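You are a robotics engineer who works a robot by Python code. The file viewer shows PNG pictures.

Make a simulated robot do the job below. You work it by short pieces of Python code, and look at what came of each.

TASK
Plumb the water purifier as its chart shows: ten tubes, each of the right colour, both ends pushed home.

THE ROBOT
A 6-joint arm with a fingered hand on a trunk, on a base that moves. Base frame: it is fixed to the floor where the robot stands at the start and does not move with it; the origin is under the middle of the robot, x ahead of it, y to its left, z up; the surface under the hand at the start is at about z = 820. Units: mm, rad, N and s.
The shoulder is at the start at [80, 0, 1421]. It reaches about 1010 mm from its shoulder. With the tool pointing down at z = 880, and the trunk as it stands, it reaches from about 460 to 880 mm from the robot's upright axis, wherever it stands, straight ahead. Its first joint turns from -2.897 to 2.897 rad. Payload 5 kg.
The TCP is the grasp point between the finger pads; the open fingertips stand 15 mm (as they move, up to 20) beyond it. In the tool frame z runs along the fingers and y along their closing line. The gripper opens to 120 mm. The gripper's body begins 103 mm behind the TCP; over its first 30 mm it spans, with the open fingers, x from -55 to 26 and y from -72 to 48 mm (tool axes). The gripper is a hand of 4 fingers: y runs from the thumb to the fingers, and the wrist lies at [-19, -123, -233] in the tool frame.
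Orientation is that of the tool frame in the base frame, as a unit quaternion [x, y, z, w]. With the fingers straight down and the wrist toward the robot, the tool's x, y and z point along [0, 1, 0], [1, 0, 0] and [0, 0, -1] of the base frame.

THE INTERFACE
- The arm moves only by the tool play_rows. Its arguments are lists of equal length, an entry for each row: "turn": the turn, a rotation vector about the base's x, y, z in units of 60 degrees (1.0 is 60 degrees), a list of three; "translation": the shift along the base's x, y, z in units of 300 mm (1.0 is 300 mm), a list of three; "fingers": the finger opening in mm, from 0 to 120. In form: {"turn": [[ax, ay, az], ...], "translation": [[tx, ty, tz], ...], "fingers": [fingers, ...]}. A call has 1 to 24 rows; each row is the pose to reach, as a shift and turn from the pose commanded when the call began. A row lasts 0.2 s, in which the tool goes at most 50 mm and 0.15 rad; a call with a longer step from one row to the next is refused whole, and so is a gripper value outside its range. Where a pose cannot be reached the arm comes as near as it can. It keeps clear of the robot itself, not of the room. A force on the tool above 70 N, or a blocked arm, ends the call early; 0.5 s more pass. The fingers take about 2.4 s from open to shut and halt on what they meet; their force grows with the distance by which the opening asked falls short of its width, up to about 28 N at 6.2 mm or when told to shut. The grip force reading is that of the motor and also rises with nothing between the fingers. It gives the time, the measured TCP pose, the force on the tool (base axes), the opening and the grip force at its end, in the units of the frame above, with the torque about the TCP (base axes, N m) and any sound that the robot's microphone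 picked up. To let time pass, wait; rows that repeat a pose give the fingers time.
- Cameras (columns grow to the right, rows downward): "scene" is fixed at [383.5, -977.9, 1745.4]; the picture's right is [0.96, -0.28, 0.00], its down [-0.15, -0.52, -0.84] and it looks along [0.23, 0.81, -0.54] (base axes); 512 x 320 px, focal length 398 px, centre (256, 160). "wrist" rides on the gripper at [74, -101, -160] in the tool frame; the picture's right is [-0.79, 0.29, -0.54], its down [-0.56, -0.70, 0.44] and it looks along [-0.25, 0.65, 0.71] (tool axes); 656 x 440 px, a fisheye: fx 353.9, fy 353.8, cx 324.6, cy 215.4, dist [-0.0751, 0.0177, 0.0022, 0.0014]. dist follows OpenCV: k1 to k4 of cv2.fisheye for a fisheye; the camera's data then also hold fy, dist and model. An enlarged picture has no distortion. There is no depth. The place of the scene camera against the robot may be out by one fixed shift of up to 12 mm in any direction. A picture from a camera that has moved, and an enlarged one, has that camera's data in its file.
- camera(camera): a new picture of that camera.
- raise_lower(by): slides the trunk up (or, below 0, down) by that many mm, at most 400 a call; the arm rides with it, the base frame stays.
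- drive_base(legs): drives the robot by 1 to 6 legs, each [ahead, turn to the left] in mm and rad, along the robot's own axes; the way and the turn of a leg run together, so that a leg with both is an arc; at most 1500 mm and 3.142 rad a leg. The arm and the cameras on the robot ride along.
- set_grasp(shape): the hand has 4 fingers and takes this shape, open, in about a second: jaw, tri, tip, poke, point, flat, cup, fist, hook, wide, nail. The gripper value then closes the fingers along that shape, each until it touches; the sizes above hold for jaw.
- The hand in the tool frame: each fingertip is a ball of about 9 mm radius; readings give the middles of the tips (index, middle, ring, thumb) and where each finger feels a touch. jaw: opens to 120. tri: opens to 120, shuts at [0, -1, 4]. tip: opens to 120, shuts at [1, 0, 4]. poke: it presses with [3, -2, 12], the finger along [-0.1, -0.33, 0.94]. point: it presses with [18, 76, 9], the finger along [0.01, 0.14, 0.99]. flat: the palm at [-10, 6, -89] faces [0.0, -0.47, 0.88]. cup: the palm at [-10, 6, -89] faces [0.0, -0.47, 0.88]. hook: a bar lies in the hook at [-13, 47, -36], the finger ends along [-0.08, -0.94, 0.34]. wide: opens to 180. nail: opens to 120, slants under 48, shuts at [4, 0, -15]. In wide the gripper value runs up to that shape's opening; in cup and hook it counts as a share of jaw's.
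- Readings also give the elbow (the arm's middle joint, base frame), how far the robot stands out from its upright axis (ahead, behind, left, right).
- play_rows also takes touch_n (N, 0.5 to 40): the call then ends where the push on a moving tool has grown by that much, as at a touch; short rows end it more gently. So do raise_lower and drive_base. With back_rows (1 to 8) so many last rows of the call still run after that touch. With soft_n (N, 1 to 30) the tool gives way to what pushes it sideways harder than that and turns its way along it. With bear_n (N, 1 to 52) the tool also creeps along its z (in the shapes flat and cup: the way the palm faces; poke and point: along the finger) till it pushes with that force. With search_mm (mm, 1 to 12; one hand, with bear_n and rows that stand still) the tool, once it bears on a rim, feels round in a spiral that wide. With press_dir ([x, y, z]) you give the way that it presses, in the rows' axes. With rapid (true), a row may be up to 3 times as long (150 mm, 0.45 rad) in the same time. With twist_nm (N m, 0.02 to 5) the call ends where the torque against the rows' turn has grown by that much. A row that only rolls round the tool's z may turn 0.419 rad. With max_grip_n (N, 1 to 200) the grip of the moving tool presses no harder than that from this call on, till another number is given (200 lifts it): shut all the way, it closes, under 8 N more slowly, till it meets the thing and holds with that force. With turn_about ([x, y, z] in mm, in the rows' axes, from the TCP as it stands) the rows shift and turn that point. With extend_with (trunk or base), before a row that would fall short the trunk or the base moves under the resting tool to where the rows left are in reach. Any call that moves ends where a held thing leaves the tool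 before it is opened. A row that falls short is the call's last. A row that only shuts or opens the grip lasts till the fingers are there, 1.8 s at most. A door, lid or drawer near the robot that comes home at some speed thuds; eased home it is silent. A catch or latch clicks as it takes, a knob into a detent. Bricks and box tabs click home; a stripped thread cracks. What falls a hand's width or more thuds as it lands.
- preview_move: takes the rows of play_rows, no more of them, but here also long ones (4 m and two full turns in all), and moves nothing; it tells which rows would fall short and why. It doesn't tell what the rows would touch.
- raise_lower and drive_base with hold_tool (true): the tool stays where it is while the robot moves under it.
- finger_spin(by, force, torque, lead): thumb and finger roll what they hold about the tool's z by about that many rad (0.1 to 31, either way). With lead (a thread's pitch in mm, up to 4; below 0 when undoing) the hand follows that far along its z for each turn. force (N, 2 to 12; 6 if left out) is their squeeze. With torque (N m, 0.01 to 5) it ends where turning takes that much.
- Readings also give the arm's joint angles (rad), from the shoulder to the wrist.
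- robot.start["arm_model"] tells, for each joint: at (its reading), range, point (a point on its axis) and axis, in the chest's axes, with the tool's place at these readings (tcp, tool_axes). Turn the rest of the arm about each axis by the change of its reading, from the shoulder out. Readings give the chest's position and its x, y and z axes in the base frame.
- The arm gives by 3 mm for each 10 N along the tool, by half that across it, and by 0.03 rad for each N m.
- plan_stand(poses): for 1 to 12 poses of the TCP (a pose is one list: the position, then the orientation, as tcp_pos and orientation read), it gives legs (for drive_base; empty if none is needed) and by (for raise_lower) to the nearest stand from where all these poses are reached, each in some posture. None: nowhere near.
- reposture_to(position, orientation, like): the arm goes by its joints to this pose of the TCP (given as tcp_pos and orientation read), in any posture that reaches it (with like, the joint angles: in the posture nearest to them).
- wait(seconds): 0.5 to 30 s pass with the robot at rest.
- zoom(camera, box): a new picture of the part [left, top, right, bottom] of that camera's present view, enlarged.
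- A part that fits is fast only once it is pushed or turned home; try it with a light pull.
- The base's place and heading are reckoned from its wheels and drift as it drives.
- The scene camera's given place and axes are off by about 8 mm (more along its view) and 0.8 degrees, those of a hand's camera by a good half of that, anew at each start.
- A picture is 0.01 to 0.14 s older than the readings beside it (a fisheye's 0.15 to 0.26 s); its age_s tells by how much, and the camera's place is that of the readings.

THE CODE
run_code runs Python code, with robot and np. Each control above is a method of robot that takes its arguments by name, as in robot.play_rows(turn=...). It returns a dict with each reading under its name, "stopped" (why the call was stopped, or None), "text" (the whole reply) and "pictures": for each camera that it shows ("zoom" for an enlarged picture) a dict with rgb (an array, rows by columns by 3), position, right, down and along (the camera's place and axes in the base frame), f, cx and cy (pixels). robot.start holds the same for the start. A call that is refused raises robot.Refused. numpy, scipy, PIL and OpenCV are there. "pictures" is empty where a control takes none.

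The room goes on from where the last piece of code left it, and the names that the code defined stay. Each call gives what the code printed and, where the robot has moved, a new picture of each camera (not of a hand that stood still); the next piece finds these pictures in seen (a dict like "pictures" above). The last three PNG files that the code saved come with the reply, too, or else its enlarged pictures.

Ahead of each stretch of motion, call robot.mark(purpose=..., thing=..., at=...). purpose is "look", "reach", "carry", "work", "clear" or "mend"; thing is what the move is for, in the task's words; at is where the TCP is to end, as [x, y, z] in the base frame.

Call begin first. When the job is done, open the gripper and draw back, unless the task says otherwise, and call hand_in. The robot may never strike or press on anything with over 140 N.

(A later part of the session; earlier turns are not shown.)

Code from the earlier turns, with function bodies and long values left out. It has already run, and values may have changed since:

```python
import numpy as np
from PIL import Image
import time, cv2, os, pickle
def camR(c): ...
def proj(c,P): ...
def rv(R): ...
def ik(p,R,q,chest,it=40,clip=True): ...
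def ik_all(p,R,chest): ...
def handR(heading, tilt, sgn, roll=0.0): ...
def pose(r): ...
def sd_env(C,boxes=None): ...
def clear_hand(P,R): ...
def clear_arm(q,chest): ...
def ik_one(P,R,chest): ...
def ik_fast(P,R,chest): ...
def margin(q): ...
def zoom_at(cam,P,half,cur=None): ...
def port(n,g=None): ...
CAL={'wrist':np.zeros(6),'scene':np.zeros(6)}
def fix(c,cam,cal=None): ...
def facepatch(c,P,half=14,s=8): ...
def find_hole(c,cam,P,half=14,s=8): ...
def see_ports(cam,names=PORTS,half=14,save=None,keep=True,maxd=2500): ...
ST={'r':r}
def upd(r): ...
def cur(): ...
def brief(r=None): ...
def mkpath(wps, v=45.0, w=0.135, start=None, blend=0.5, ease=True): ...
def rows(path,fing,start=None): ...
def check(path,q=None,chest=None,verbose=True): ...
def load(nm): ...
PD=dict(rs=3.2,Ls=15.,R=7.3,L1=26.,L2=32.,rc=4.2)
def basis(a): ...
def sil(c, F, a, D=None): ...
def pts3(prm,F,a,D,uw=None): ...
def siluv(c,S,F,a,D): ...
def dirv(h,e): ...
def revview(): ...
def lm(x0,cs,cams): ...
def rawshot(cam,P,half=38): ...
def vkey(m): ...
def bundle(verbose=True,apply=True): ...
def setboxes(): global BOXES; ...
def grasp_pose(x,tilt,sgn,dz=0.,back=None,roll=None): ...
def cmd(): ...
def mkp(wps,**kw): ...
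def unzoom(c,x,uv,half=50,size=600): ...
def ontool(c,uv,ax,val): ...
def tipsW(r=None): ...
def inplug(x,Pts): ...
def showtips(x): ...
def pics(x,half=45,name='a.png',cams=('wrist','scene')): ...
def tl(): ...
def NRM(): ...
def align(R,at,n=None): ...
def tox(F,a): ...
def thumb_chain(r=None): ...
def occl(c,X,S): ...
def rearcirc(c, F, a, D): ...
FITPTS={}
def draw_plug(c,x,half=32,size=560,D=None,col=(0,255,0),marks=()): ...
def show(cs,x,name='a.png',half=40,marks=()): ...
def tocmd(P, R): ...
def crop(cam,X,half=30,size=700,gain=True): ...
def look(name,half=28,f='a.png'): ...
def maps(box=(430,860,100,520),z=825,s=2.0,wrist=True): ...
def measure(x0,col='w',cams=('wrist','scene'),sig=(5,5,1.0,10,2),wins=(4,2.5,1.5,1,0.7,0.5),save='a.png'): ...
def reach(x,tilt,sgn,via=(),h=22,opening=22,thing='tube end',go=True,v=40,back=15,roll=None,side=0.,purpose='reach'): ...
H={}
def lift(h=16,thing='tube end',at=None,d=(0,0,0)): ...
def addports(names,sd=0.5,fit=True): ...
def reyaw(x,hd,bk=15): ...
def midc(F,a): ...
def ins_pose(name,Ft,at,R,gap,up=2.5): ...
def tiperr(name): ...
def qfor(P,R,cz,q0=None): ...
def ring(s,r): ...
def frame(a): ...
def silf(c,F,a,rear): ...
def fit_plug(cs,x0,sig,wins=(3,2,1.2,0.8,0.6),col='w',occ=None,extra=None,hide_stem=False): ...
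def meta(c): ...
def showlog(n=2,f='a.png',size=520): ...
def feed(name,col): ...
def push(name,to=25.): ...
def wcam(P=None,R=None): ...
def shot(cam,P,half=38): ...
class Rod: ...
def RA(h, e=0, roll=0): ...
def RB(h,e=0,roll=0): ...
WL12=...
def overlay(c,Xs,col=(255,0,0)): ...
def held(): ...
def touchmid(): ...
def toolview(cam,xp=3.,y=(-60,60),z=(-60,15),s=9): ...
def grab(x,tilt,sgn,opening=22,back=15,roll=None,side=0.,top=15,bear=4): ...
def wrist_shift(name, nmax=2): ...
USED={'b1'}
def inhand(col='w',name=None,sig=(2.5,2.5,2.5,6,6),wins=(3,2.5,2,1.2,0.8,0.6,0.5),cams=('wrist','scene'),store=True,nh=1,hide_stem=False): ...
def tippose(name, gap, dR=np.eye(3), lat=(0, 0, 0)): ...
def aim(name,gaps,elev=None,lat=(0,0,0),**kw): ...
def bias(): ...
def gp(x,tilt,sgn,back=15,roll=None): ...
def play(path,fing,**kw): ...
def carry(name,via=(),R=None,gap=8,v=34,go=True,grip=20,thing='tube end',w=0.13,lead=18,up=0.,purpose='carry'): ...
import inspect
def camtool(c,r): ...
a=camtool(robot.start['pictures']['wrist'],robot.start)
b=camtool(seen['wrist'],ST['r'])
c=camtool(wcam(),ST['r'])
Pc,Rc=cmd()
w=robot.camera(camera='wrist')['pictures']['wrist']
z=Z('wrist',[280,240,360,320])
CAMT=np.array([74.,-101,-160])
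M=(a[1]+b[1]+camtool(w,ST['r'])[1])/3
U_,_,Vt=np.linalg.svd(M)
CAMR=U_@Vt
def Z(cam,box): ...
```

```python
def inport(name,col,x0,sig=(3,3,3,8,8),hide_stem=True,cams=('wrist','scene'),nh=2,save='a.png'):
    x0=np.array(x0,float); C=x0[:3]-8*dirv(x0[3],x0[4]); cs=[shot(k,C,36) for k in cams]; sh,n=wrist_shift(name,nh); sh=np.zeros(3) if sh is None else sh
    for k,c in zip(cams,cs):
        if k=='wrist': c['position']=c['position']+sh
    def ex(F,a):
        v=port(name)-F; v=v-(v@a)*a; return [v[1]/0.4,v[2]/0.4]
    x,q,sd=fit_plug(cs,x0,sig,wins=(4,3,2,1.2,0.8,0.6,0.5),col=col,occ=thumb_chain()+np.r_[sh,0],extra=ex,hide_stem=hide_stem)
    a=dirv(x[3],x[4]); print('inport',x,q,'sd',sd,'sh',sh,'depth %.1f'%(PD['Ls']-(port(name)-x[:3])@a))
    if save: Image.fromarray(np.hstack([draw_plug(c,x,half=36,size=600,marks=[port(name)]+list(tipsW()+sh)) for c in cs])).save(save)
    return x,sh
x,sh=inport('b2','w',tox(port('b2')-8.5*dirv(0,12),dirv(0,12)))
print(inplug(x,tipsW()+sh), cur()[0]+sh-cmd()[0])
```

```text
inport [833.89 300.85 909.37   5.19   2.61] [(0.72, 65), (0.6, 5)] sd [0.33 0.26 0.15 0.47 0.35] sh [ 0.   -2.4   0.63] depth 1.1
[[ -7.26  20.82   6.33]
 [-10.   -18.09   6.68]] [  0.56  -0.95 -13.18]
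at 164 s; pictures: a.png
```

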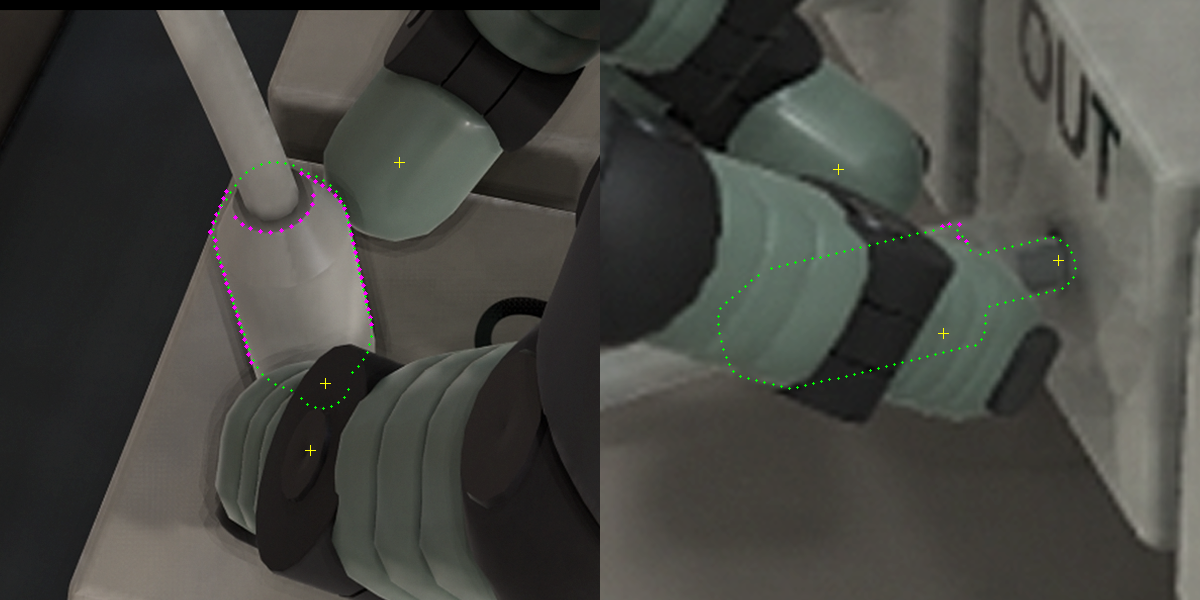

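```python
def inport(name,col,x0,sig=(3,3,3,8,8),hide_stem=True,cams=('wrist','scene'),nh=2,save='a.png',depth=None):
    x0=np.array(x0,float); C=x0[:3]-8*dirv(x0[3],x0[4]); cs=[shot(k,C,36) for k in cams]; sh,n=wrist_shift(name,nh); sh=np.zeros(3) if sh is None else sh
    for k,c in zip(cams,cs):
        if k=='wrist': c['position']=c['position']+sh
    def ex(F,a):
        v=port(name)-F; d=v@a; v=v-d*a; return [v[1]/0.4,v[2]/0.4]+([(PD['Ls']-d-depth[0])/depth[1]] if depth else [])
    x,q,sd=fit_plug(cs,x0,sig,wins=(4,3,2,1.2,0.8,0.6,0.5),col=col,occ=thumb_chain()+np.r_[sh,0],extra=ex,hide_stem=hide_stem)
    a=dirv(x[3],x[4]); print('inport',x,q,'sd',sd,'sh',sh,'depth %.1f'%(PD['Ls']-(port(name)-x[:3])@a))
    if save: Image.fromarray(np.hstack([draw_plug(c,x,half=36,size=600,marks=[port(name)]+list(tipsW()+sh)) for c in cs])).save(save)
    return x,sh
x,sh=inport('b2','w',tox(port('b2')-8*dirv(0,6),dirv(0,6)),depth=(5.8,0.1))
print(inplug(x,tipsW()+sh))
Image.fromarray(np.hstack([crop('scene',port('b2')-[20,0,0],45),crop('wrist',port('b2')-[20,0,0],60)])).save('b.png')
```

```text
inport [838.46 302.22 909.38   0.9    6.58] [(0.6, 65), (0.7, 10)] sd [0.1  0.25 0.17 0.54 0.41] sh [ 0.   -2.4   0.63] depth 5.8
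[[-12.9   18.9    7.51]
 [-12.71 -20.11   7.72]]
at 164 s; pictures: a.png, b.png
```

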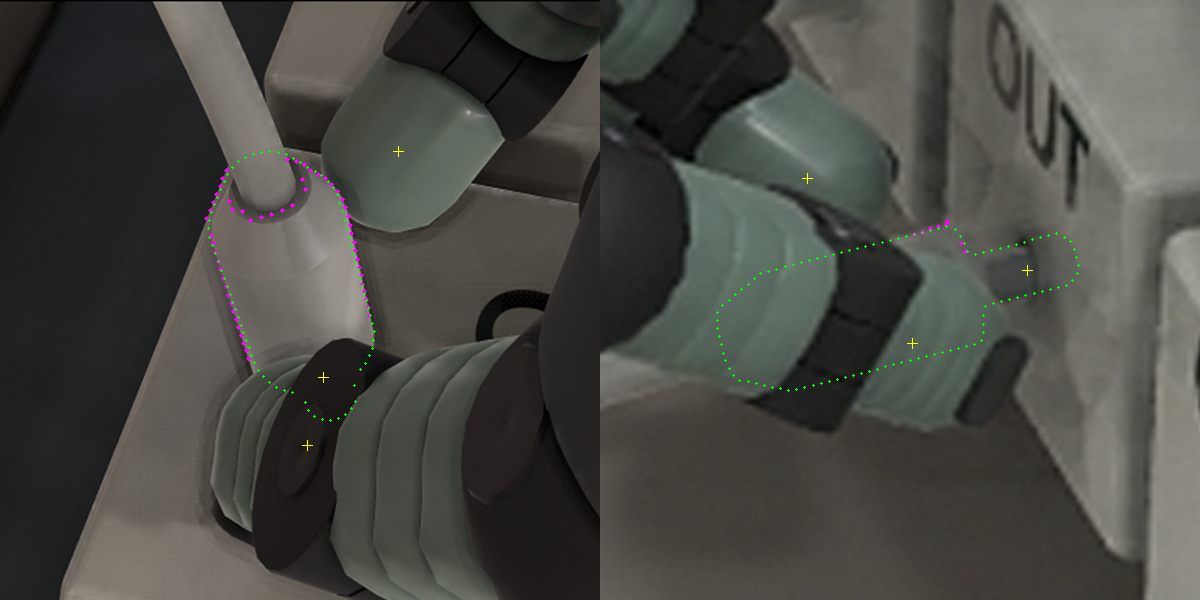

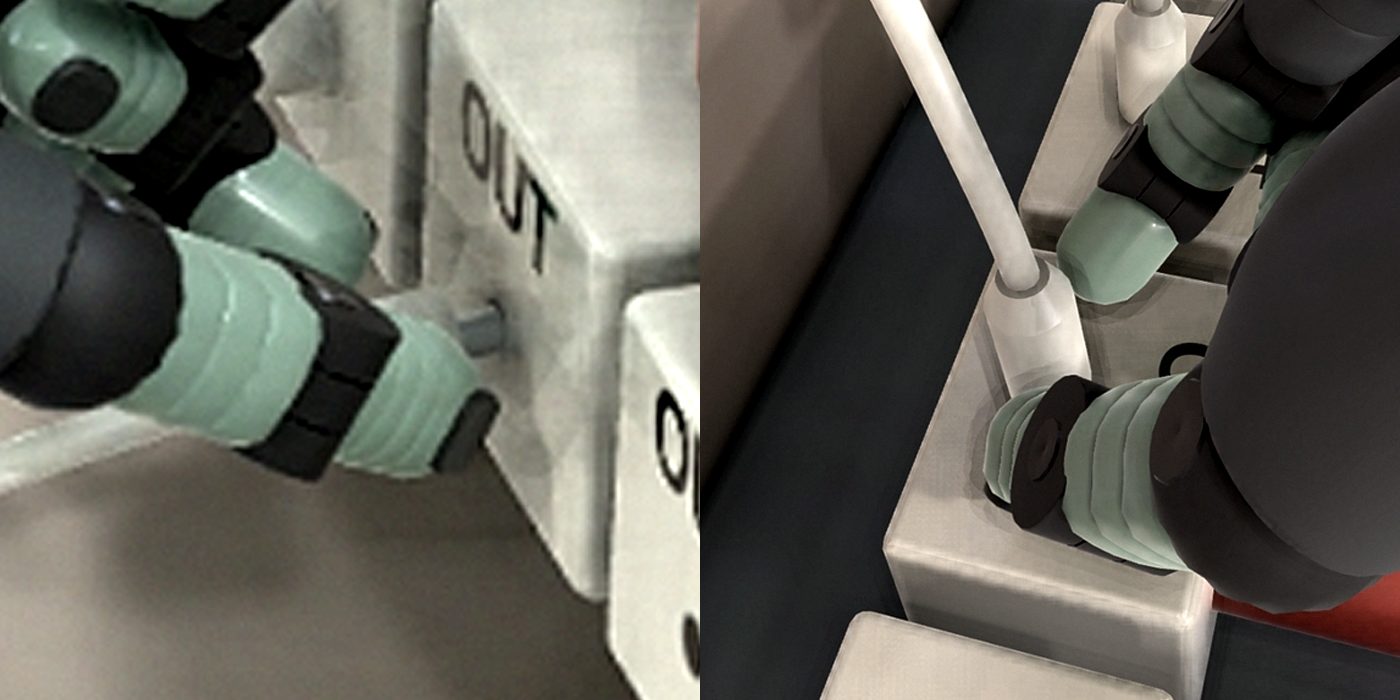

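```python
P,R=cur(); Pc,Rc=cmd(); b=P+sh-Pc; dR=R@Rc.T; a=dirv(x[3],x[4]); up=np.cross(a,np.cross([0,0,1],a)); up/=np.linalg.norm(up)
Rn=handR(x[3],55+x[4],-1,0); tm=np.array([0.3,0,4.4]); tgt=x[:3]-16*a-0.7*up
Pn=tgt-Rn@tm-b; Rcn=dR.T@Rn; print(Pn-Pc, np.degrees(rv(Rcn@Rc.T)))
for tl_ in (50,55,65,75):
    Rt=handR(0,tl_,-1,0); Pt=port('t3')-[16,0,0]-Rt@tm-b; print(tl_,end=' '); check(mkp([(Pn-[30,0,0],Rcn),(Pt-[30,0,0],Rt),(Pt,Rt)]))
p=mkp([(Pn,Rcn)],v=5,w=0.06); check(p)
r=play(p+p[-1:]*2,20); brief()
x,sh=inport('b2','w',x,depth=(5.8,0.1)); print(inplug(x,tipsW()+sh))
```

```text
[-2.68  0.51 -9.22] [-1.01 -9.64 -0.06]
50 rows 9 bad [] margin 0.72 jump 0.15 |q6|min 0.65 hand 13 (8, 8) arm 156 qend [-0.18  0.69  1.49  0.53 -1.27 -1.61]
55 rows 9 bad [] margin 0.80 jump 0.13 |q6|min 0.65 hand 17 (8, 8) arm 156 qend [-0.18  0.64  1.53  0.53 -1.2  -1.67]
65 rows 9 bad [] margin 0.91 jump 0.11 |q6|min 0.65 hand 25 (8, 0) arm 156 qend [-0.19  0.55  1.59  0.56 -1.03 -1.8 ]
75 rows 9 bad [] margin 0.91 jump 0.11 |q6|min 0.63 hand 25 (8, 0) arm 156 qend [-0.2   0.47  1.6   0.63 -0.84 -1.97]
rows 5 bad [] margin 0.86 jump 0.07 |q6|min 0.55 hand 27 (0, 8) arm 146 qend [-0.31  0.5   1.07  0.81 -0.55 -2.14]
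t 165.6 stop None tcp [816.7, 301.6, 909.2] F [0.4, 0.2, -0.2] T [0.04, 0.01, -0.01] gap 20.3 grip 0.0 q [-0.31  0.51  1.04  0.79 -0.54 -2.13] chest 1420.5
    mean force: [0.32, -0.16, -0.29]
    fingertips: [[0.8, 19.4, 4.6], [-10.6, -4.0, -55.1], [-32.8, -8.4, -66.0], [-0.2, -19.6, 4.2]]
    joints allow a turn about the tool's z of: [0.349, -1.92]
inport [838.5  302.34 909.24   1.     5.  ] [(0.68, 50), (0.87, 38)] sd [0.09 0.22 0.16 0.46 0.36] sh [ 0.   -0.26 -0.24] depth 5.8
[[-18.3   18.77  -1.62]
 [-18.23 -20.23  -0.51]]
at 166 s; pictures: scene, wrist, a.png
```

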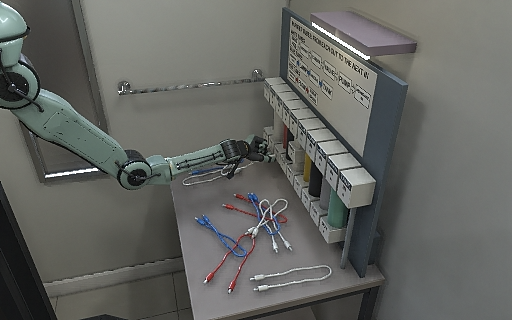

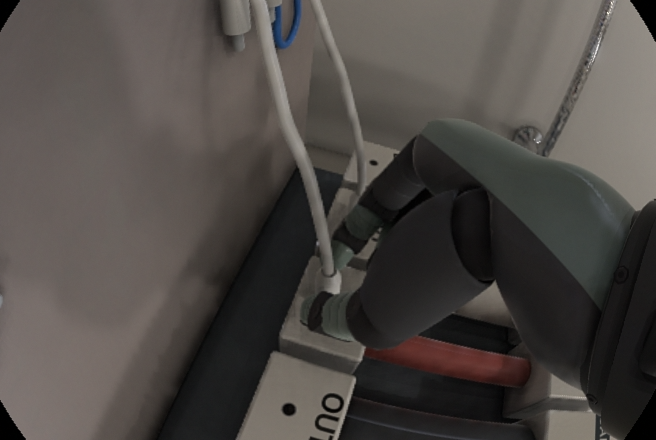

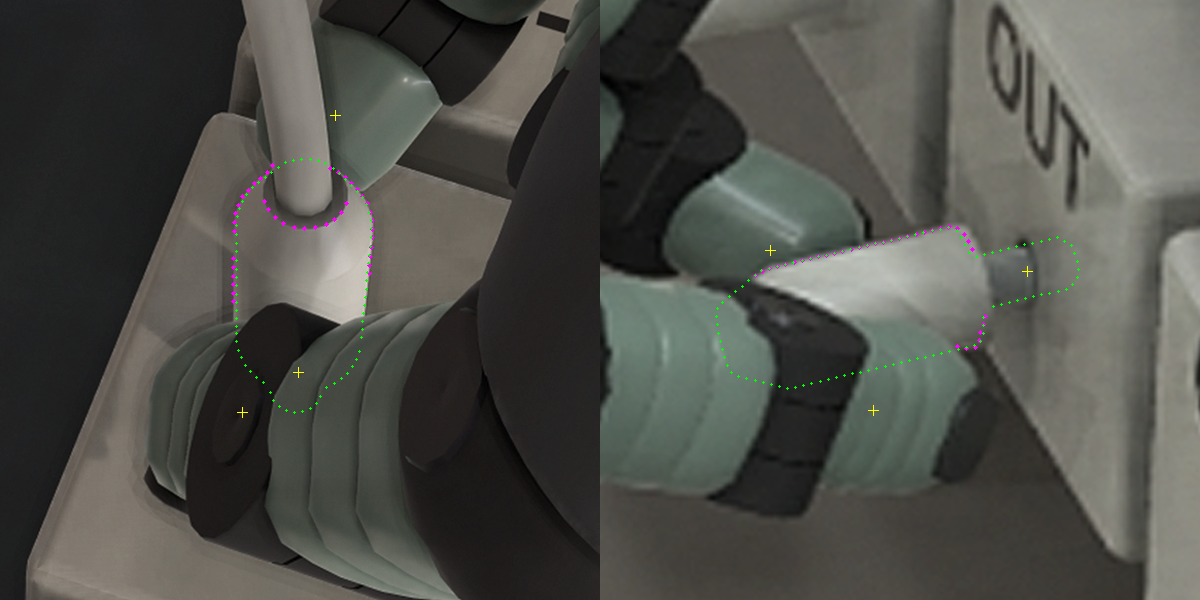

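```python
Pc,Rc=cmd(); a=dirv(x[3],x[4])
r=play([(Pc+[0,-0.6,0],Rc)]*2,0,max_grip_n=20); brief()
P,R=cur(); b=np.array([-0.8,0,-13.2]); H['Ft']=R.T@(x[:3]-(P+sh+[1.5,0,0])); H['at']=R.T@a
inhand('w','b2',hide_stem=True)
robot.mark(purpose='carry',thing='white tube end to CARBON IN',at=[812,225,1110])
Pc,Rc=cmd(); r=play([(Pc-a*d,Rc) for d in (3,7,12,17,20,20,20)],0); brief()
inhand('w','b2'); showlog(2)
```

```text
t 167.1 stop None tcp [818.7, 302.4, 909.1] F [-0.9, 0.2, -0.1] T [0.03, 0.02, 0.01] gap 12.8 grip 19.9 q [-0.31  0.51  1.03  0.79 -0.54 -2.13] chest 1420.5
    fingertips: [[1.1, 13.1, 3.8], [-11.4, -4.7, -64.7], [-33.4, -7.7, -73.9], [0.3, -14.1, 2.8]]
    touch: [[1.1, 8.3, 3.3], -, -, [-0.1, -6.9, 3.0]]
    joints allow a turn about the tool's z of: [0.349, -1.92]
held [839.68 303.29 908.85   1.55   2.53] [(0.8, 40), (0.89, 35)] sh [ 0.   -1.14 -0.27] moved [ 2.68  1.84 -0.36  0.55 -2.48] pinch 18.0 behind, -2.3 above axis, tilt 59 ('tip-port', array([ 7.01,  1.44, -0.67]))
t 168.9 stop None tcp [799.3, 302.0, 907.0] F [-0.5, -0.1, 0.1] T [0.0, -0.02, -0.01] gap 12.8 grip 20.5 q [-0.32  0.46  1.12  0.74 -0.56 -2.08] chest 1420.5
    mean force: [0.24, 0.13, -0.03]
    fingertips: [[1.1, 13.1, 3.8], [-10.9, -2.8, -68.9], [-32.0, -5.4, -76.7], [0.3, -14.1, 2.8]]
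    touch: [[1.0, 8.6, 2.9], -, -, [0.0, -6.4, 3.4]]
    joints allow a turn about the tool's z of: [0.349, -2.094]
held [820.24 303.36 908.05   1.21   4.16] [(0.68, 41), (1.0, 65)] sh [ 0.   -0.54  0.41] moved [-0.04 -0.13  0.62 -0.34  1.63] pinch 18.1 behind, -2.4 above axis, tilt 57 ('tip-port', array([-12.45,   1.43,  -1.09]))
at 169 s; pictures: scene, wrist, a.png
```

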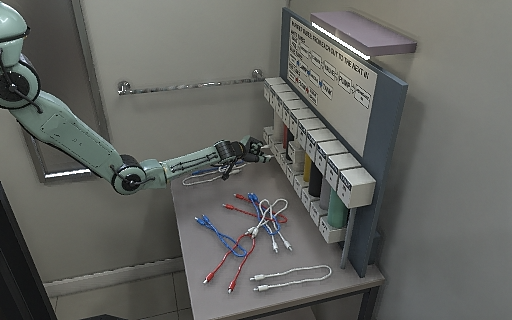

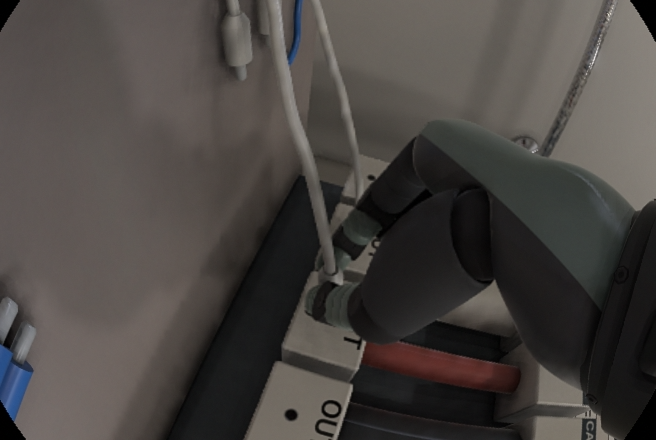

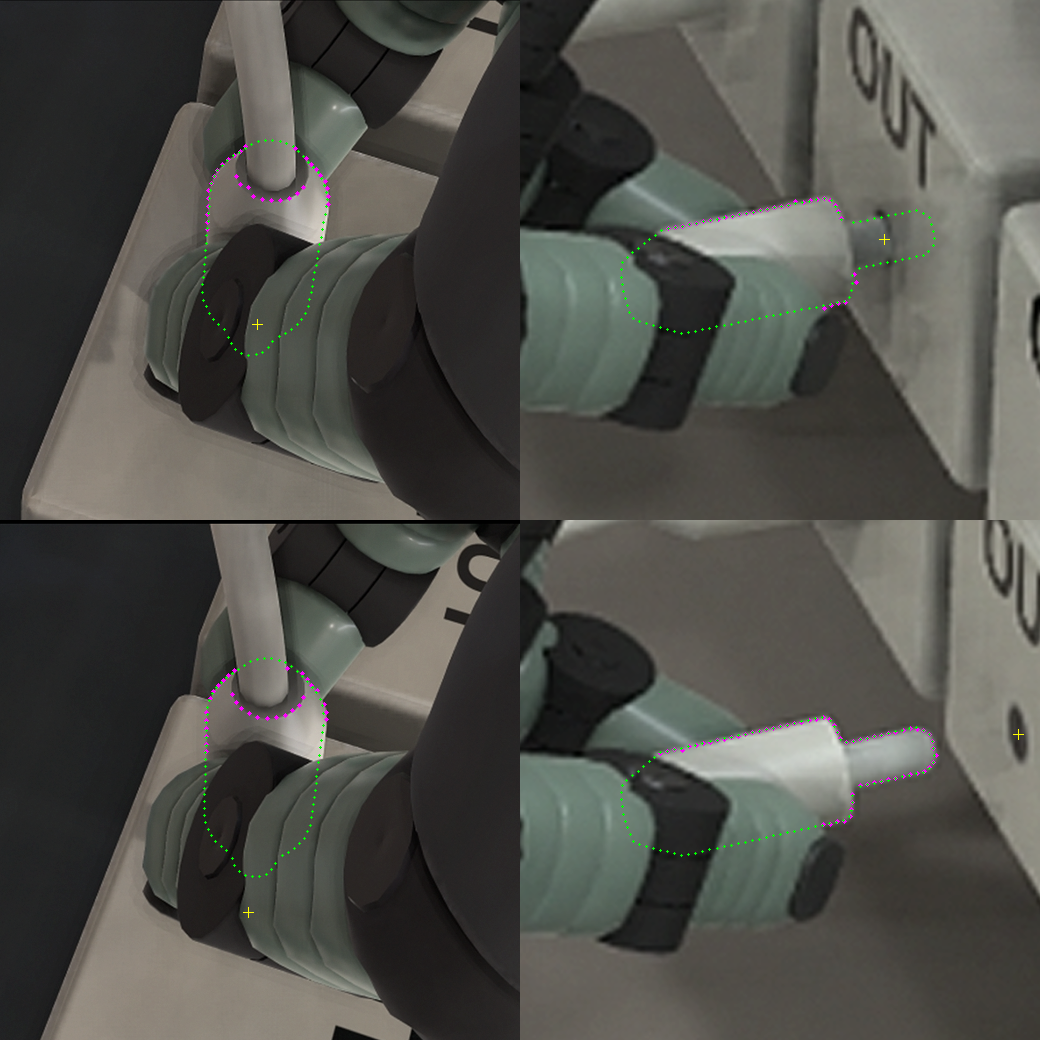

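```python
Pc,Rc=cmd()
ok=carry('t3',gap=8,v=26,w=0.06,grip=24,up=-2,lead=10,thing='white tube end to CARBON IN')
if ok and held(): inhand('w','t3'); showlog(1)
```

```text
rows 12 bad [] margin 0.77 jump 0.08 |q6|min 0.59 hand 38 (11, 8) arm 176 qend [-0.19  0.59  1.63  0.52 -1.23 -1.64]
 carried 171.8 None [-8.    0.39 -1.38]
   idx [3.6, 13.6, 3.9] thb [0.0, -12.8, 2.5] touch [1.4, 7.3, 3.2] [0.2, -6.5, 2.9] gap 11.6 grip 24.0
held [ 825.09  226.21 1110.88    1.36    1.71] [(0.62, 40), (0.94, 54)] sh [ 0.   -0.64  0.2 ] moved [0.1  1.26 1.25 1.23 4.63] pinch 18.4 behind, -2.2 above axis, tilt 52 ('tip-port', array([-7.89,  1.31,  1.18]))
at 172 s; pictures: scene, wrist, a.png
```

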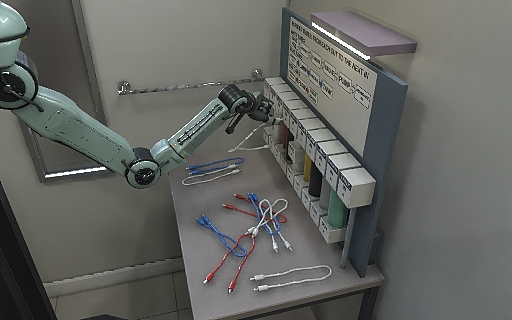

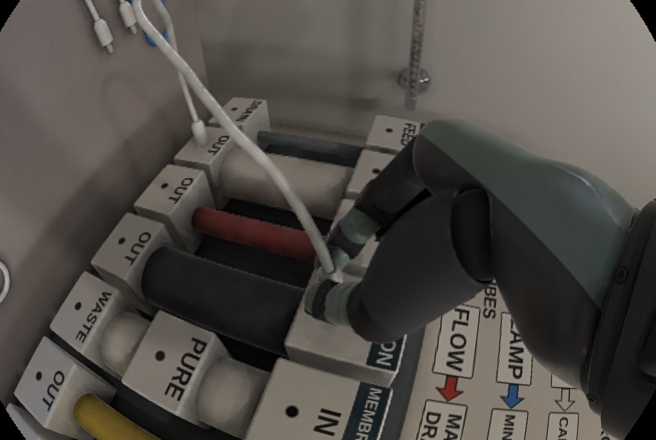

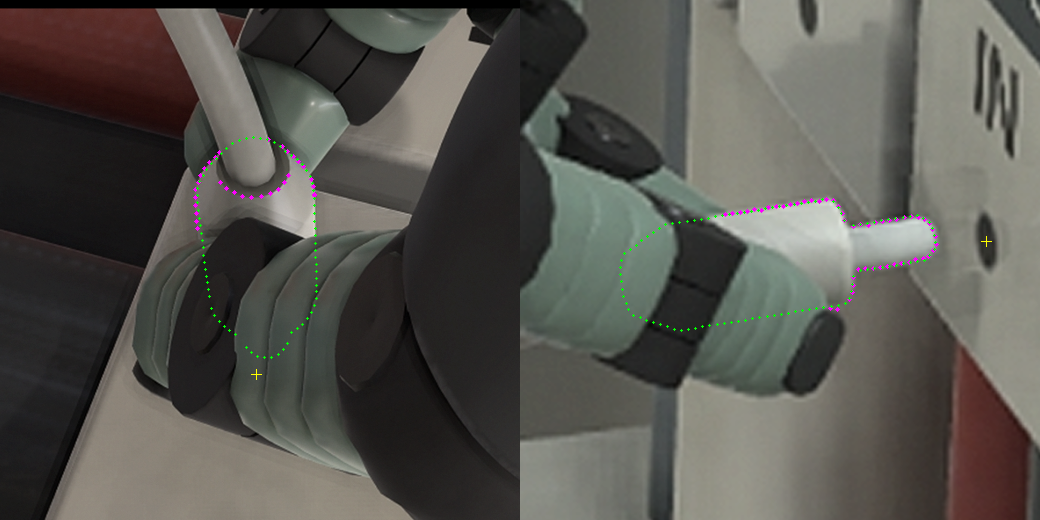

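```python
inhand('w','t3')
robot.mark(purpose='work',thing='white tube end into CARBON IN',at=[829,225,1111])
r=aim('t3',(6,4,2.5,1,-0.5,-2,-4,-6,-8,-8),elev=-1,lat=(0,0,0)); brief(); e=tiperr('t3'); print(e)
if e[0]>3 and held():
    push('t3',to=24)
look('t3',f='a.png')
```

```text
held [ 823.98  224.82 1111.9    -2.46    5.69] [(0.74, 42), (0.94, 53)] sh [ 0.   -0.59  0.26] moved [-1.12 -1.44  0.97 -3.83  3.98] pinch 17.4 behind, -2.0 above axis, tilt 49 ('tip-port', array([-9.07, -0.99,  3.16]))
t 176.3 stop None tcp [819.0, 223.6, 1112.4] F [-2.6, 0.8, -2.1] T [0.01, 0.02, 0.01] gap 11.2 grip 24.0 q [-0.16  0.69  1.46  0.57 -1.32 -1.65] chest 1420.5
    fingertips: [[3.9, 12.6, 3.7], [-10.9, -2.8, -68.9], [-32.0, -5.4, -76.7], [2.0, -12.8, 3.4]]
    touch: [[2.1, 8.4, 2.7], -, -, [2.1, -5.3, 1.7]]
    joints allow a turn about the tool's z of: [4.189, -1.745]
[ 5.72  0.57 -0.04]
 push [15.59  1.8  -0.96] F [-19.93   0.68  -4.96] None ['heard: snap']
   idx [2.4, 12.9, 4.3] thb [3.5, -12.9, 3.1] touch [0.6, 8.4, 3.0] [2.4, -5.7, 1.7] gap 11.5 grip 23.6
at 178 s; pictures: scene, wrist, a.png
```

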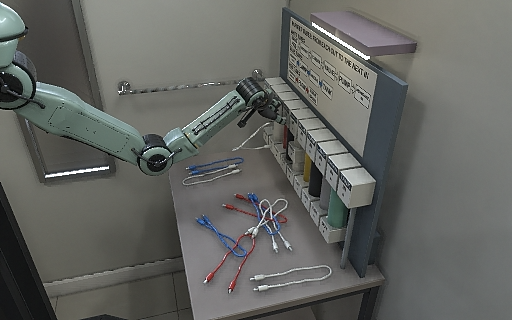

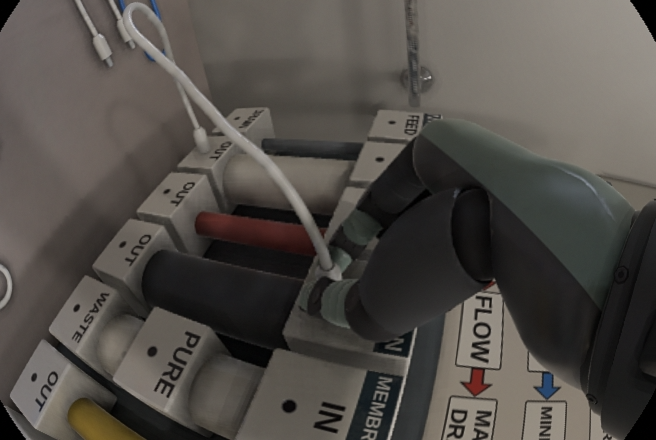

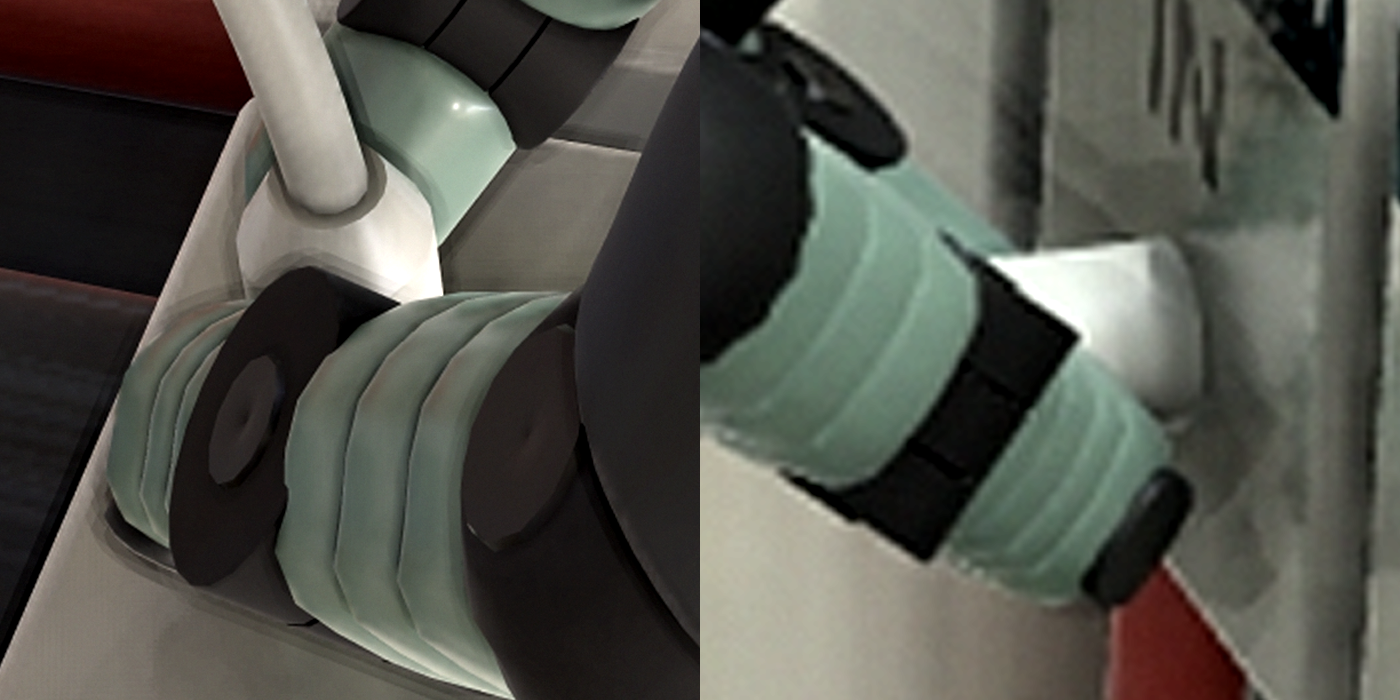

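```python
def finish(name,pull=True,op=30):
    Pc,Rc=cmd(); P0=cur()[0]; F=np.array(ST['r'].get('mean force') or ST['r']['wrist_force']); n=NRM()
    d=-F[0]*0.52; dz=np.array([0,F[1]*0.5,F[2]*0.5])
    robot.mark(purpose='work',thing='light pull on the tube end in '+name,at=P0.round().tolist())
    r=play([(Pc-n*s+dz*k,Rc) for s,k in ((d*0.5,0.5),(d,1),(d+3,1),(d+5,1),(d+5,1),(d+5,1),(d+5,1))],0,max_grip_n=20)
    print(' pull F',r.get('mean force'),'tip',tiperr(name)); 
    robot.mark(purpose='clear',thing='tube end in '+name,at=(P0-n*40).round().tolist())
    r=play([(Pc-n*(d+1)+dz,Rc)]*2,[0,op]); USED.add(name); return r
finish('t3'); brief()
Pc,Rc=cmd(); p=mkp([(Pc+[-8,-3,16],Rc),(Pc+[-45,-25,45],Rc)],v=25); check(p); play(p+p[-1:],30); brief()
look('t3',f='a.png'); Image.fromarray(Z('scene',[170,90,330,190])['rgb']).resize((1024,640),Image.BICUBIC).save('b.png')
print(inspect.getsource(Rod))
```

```text
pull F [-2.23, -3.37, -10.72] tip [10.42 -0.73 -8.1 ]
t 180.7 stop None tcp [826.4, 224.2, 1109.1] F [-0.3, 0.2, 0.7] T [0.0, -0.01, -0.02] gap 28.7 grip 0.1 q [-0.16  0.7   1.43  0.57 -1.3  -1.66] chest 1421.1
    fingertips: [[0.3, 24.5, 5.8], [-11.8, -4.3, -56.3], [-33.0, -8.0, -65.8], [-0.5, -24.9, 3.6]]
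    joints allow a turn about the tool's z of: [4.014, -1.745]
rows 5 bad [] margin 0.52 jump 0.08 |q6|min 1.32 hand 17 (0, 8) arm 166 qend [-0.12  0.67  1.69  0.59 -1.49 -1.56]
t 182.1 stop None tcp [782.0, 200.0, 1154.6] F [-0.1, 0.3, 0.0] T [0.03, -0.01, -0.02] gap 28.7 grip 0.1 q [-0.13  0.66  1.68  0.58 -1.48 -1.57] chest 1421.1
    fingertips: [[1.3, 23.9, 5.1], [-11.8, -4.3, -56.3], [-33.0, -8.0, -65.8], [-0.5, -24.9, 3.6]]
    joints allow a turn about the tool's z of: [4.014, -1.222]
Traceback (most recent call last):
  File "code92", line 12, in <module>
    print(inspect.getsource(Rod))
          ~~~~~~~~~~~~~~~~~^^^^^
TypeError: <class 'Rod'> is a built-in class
at 182 s; pictures: scene, wrist, a.png, b.png
```

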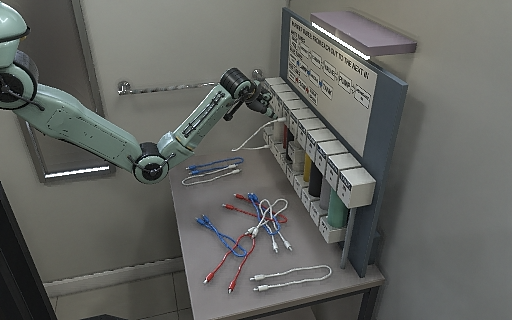

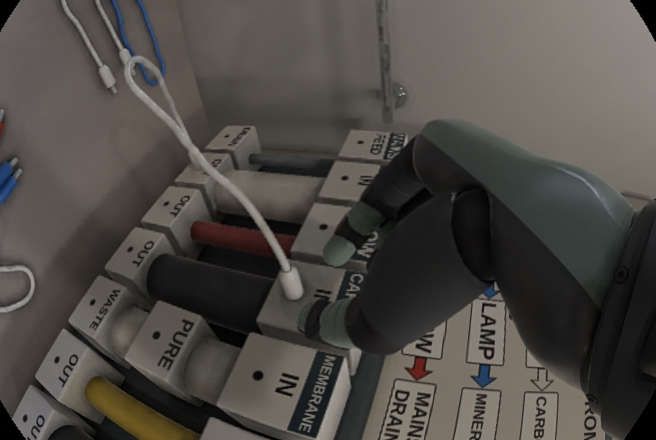

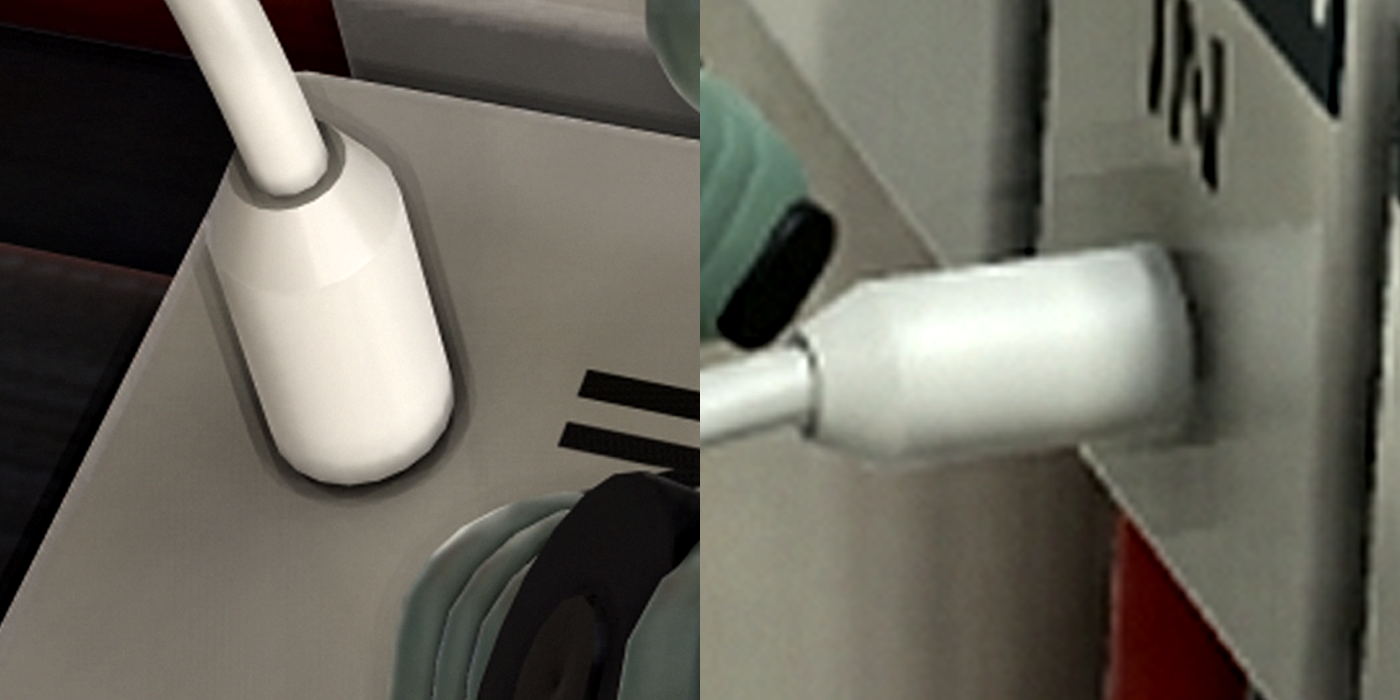

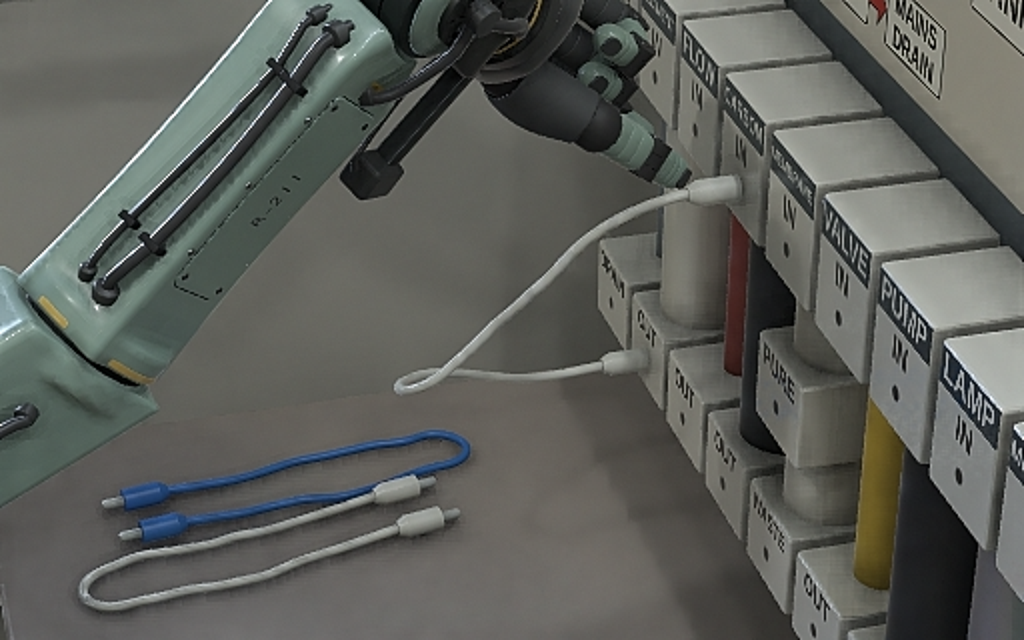

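```python
x,sh=inport('t3','w',tox(port('t3'),NRM()))
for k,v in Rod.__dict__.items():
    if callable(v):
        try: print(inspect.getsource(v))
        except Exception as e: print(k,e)
print(type(RA),type(RB),np.shape(WL12))
maps((420,860,-310,530),825,1.3,wrist=False)
```

```text
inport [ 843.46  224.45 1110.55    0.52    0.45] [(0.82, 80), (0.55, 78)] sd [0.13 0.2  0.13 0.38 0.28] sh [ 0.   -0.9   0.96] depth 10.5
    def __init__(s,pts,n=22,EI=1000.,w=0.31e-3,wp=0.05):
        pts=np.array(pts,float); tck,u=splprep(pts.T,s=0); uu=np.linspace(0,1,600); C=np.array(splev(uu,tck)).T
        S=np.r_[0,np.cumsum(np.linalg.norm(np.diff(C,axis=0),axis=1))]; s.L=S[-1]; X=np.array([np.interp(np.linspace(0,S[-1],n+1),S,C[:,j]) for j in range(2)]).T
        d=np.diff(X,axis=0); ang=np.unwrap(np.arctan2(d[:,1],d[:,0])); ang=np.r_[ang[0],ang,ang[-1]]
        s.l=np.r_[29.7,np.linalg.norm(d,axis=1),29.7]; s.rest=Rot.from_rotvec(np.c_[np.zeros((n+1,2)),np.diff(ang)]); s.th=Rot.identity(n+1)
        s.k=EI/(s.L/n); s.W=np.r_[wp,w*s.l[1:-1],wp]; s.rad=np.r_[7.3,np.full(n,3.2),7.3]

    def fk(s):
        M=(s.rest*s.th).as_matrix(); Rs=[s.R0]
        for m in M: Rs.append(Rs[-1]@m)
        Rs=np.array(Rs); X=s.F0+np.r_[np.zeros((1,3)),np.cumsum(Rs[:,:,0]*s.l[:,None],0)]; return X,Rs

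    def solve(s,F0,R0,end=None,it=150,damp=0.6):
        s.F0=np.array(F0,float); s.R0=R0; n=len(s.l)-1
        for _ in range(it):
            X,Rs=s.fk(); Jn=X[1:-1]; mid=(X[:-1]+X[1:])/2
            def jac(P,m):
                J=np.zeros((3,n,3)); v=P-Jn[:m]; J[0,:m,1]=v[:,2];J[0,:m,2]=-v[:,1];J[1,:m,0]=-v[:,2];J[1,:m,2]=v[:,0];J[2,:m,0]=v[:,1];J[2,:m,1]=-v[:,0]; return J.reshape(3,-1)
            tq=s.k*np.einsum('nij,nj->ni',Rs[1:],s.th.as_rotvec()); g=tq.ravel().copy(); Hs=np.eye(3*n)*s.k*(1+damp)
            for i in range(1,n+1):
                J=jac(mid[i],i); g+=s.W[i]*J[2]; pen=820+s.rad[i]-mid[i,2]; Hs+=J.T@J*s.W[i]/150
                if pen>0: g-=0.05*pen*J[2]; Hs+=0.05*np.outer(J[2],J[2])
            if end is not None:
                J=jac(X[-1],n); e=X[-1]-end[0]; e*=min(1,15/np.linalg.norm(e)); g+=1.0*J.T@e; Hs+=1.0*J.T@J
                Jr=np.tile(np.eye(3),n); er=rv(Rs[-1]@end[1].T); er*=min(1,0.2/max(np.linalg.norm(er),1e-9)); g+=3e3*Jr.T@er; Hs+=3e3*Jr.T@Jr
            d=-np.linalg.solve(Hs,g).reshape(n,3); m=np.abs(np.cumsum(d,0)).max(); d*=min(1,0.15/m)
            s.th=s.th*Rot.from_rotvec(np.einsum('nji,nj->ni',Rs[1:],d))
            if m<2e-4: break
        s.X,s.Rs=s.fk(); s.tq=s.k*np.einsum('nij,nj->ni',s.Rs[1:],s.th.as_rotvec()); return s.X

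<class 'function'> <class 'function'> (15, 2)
at 182 s; pictures: a.png, map.png
```

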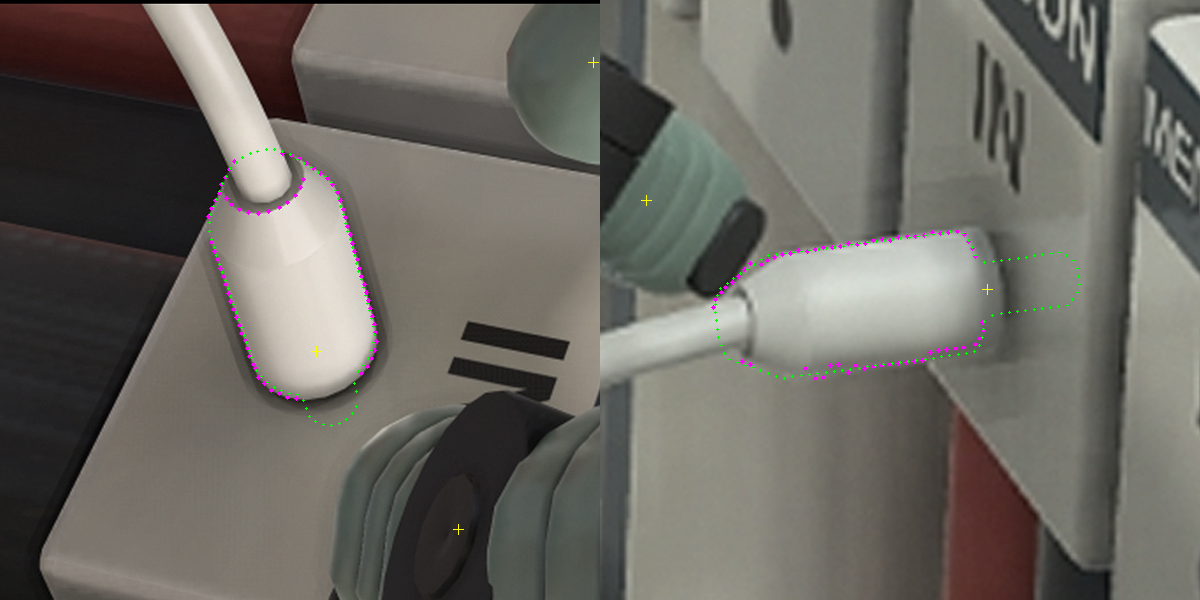

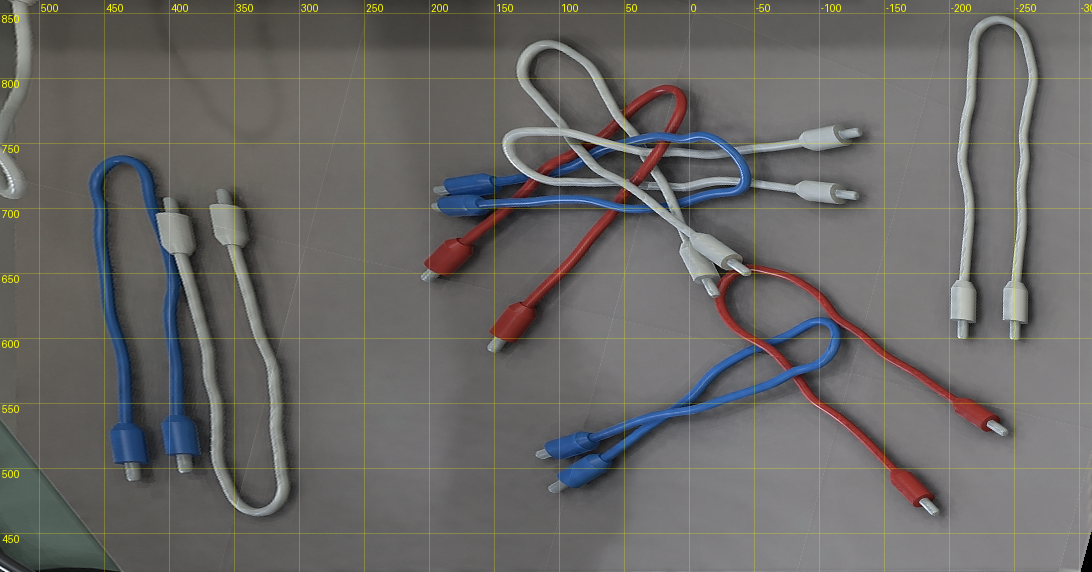

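```python
def fit_plug(cs,x0,sig,wins=(3,2,1.2,0.8,0.6),col='w',occ=None,extra=None,hide_stem=False,dil=0.15):
    nc=len(cs); x0=np.r_[np.array(x0,float),np.zeros(nc)]; x=x0.copy(); sig=np.r_[np.array(sig,float),np.full(nc,dil)]; ims=[]
    for c in cs:
        if 'lab' not in c:
            L=cv2.GaussianBlur(cv2.cvtColor(c['rgb'].astype(np.float32)/255,cv2.COLOR_RGB2LAB),(0,0),1.0); L[...,0]*=2.55; c['lab']=L
        ims.append(c['lab'])
    for win in wins:
        F,a=x[:3],dirv(x[3],x[4]); data=[]
        for c,im in zip(cs,ims):
            L,N,part,k=silf(c,F,a,win<2.1); X=F+L@frame(a); uv=proj(c,X)
            ts=np.arange(-win*k-2,win*k+2.1,0.5); Q=(uv[:,None]+ts[None,:,None]*N[:,None]).astype(np.float32)
            pr=cv2.remap(im,Q[...,0],Q[...,1],cv2.INTER_LINEAR,borderMode=cv2.BORDER_REPLICATE)
            dd=pr[:,:-4]-pr[:,4:]; tt=ts[2:-2]; gl=np.maximum(dd[...,0],-0.35*dd[...,0])
            gs={'w':gl,'r':2*(0.85*dd[...,1]+0.5*dd[...,2]),'b':-2.5*dd[...,2]}[col]
            g=np.where((part==0)[:,None],gs,np.where((part==1)[:,None],gl,-dd[...,0]))
            i=(g*np.exp(-0.5*(tt/(1.2*win*k))**2)).argmax(1); st=g[np.arange(len(i)),i]
            wt=np.clip((st-2.)/6,0,1)*(i>0)*(i<len(tt)-1); Hh,W=im.shape[:2]; vis=(uv[:,0]>2)&(uv[:,0]<W-3)&(uv[:,1]>2)&(uv[:,1]<Hh-3)
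            if occ is not None: vis&=~occl(c,X,occ)
            if hide_stem: vis&=(part!=1)
            data.append((c,L,uv+tt[i][:,None]*N,N,wt*vis,k,vis))
        W_=np.concatenate([d[4] for d in data])/0.25; sc=max(win/1.5,0.7)
        def res(x):
            F,a=x[:3],dirv(x[3],x[4]); B=frame(a)
            return np.r_[np.concatenate([((proj(c,F+L@B)-T)*N).sum(1)/k+x[5+j] for j,(c,L,T,N,wt,k,vis) in enumerate(data)])*W_,(x-x0)/sig,extra(F,a) if extra else []]
        r0=res(x); J=np.array([(res(x+1e-3*e)-r0)/1e-3 for e in np.eye(5+nc)]).T; dx=np.zeros(5+nc); n=len(W_)
        for it in range(12):
            rr=r0+J@dx; w=np.ones(len(rr)); w[:n]=1/(1+(rr[:n]/(sc*(3 if it<2 else 1)))**2); A=J.T@(J*w[:,None]); dx=-np.linalg.solve(A,J.T@(w*r0))
        x=x+dx
    F,a=x[:3],dirv(x[3],x[4]); q=[]; FITPTS.clear()
    for j,(c,L,T,N,wt,k,vis) in enumerate(data):
        e=np.abs(((proj(c,F+L@frame(a))-T)*N).sum(1)/k+x[5+j]); q.append((round(float(((e<0.3)&(wt>0.2))[vis].mean()),2) if vis.any() else 0,int(vis.sum()),round(float(x[5+j]),2))); FITPTS[id(c)]=T[wt>0.2]
    return x[:5],q,np.sqrt(np.diag(np.linalg.inv(A)))[:5]
x,sh=inport('t3','w',tox(port('t3'),NRM()))
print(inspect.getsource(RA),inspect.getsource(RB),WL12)
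```

```text
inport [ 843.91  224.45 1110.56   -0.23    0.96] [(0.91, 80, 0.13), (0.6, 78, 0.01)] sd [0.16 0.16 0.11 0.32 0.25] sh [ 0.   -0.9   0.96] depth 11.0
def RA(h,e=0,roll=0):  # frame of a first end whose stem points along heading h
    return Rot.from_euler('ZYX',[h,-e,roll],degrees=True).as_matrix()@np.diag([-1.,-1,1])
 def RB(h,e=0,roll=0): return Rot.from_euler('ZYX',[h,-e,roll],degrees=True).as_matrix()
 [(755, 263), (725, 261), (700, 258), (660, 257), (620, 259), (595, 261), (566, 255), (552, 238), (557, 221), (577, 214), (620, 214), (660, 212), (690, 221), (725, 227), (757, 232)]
at 182 s; pictures: a.png
```

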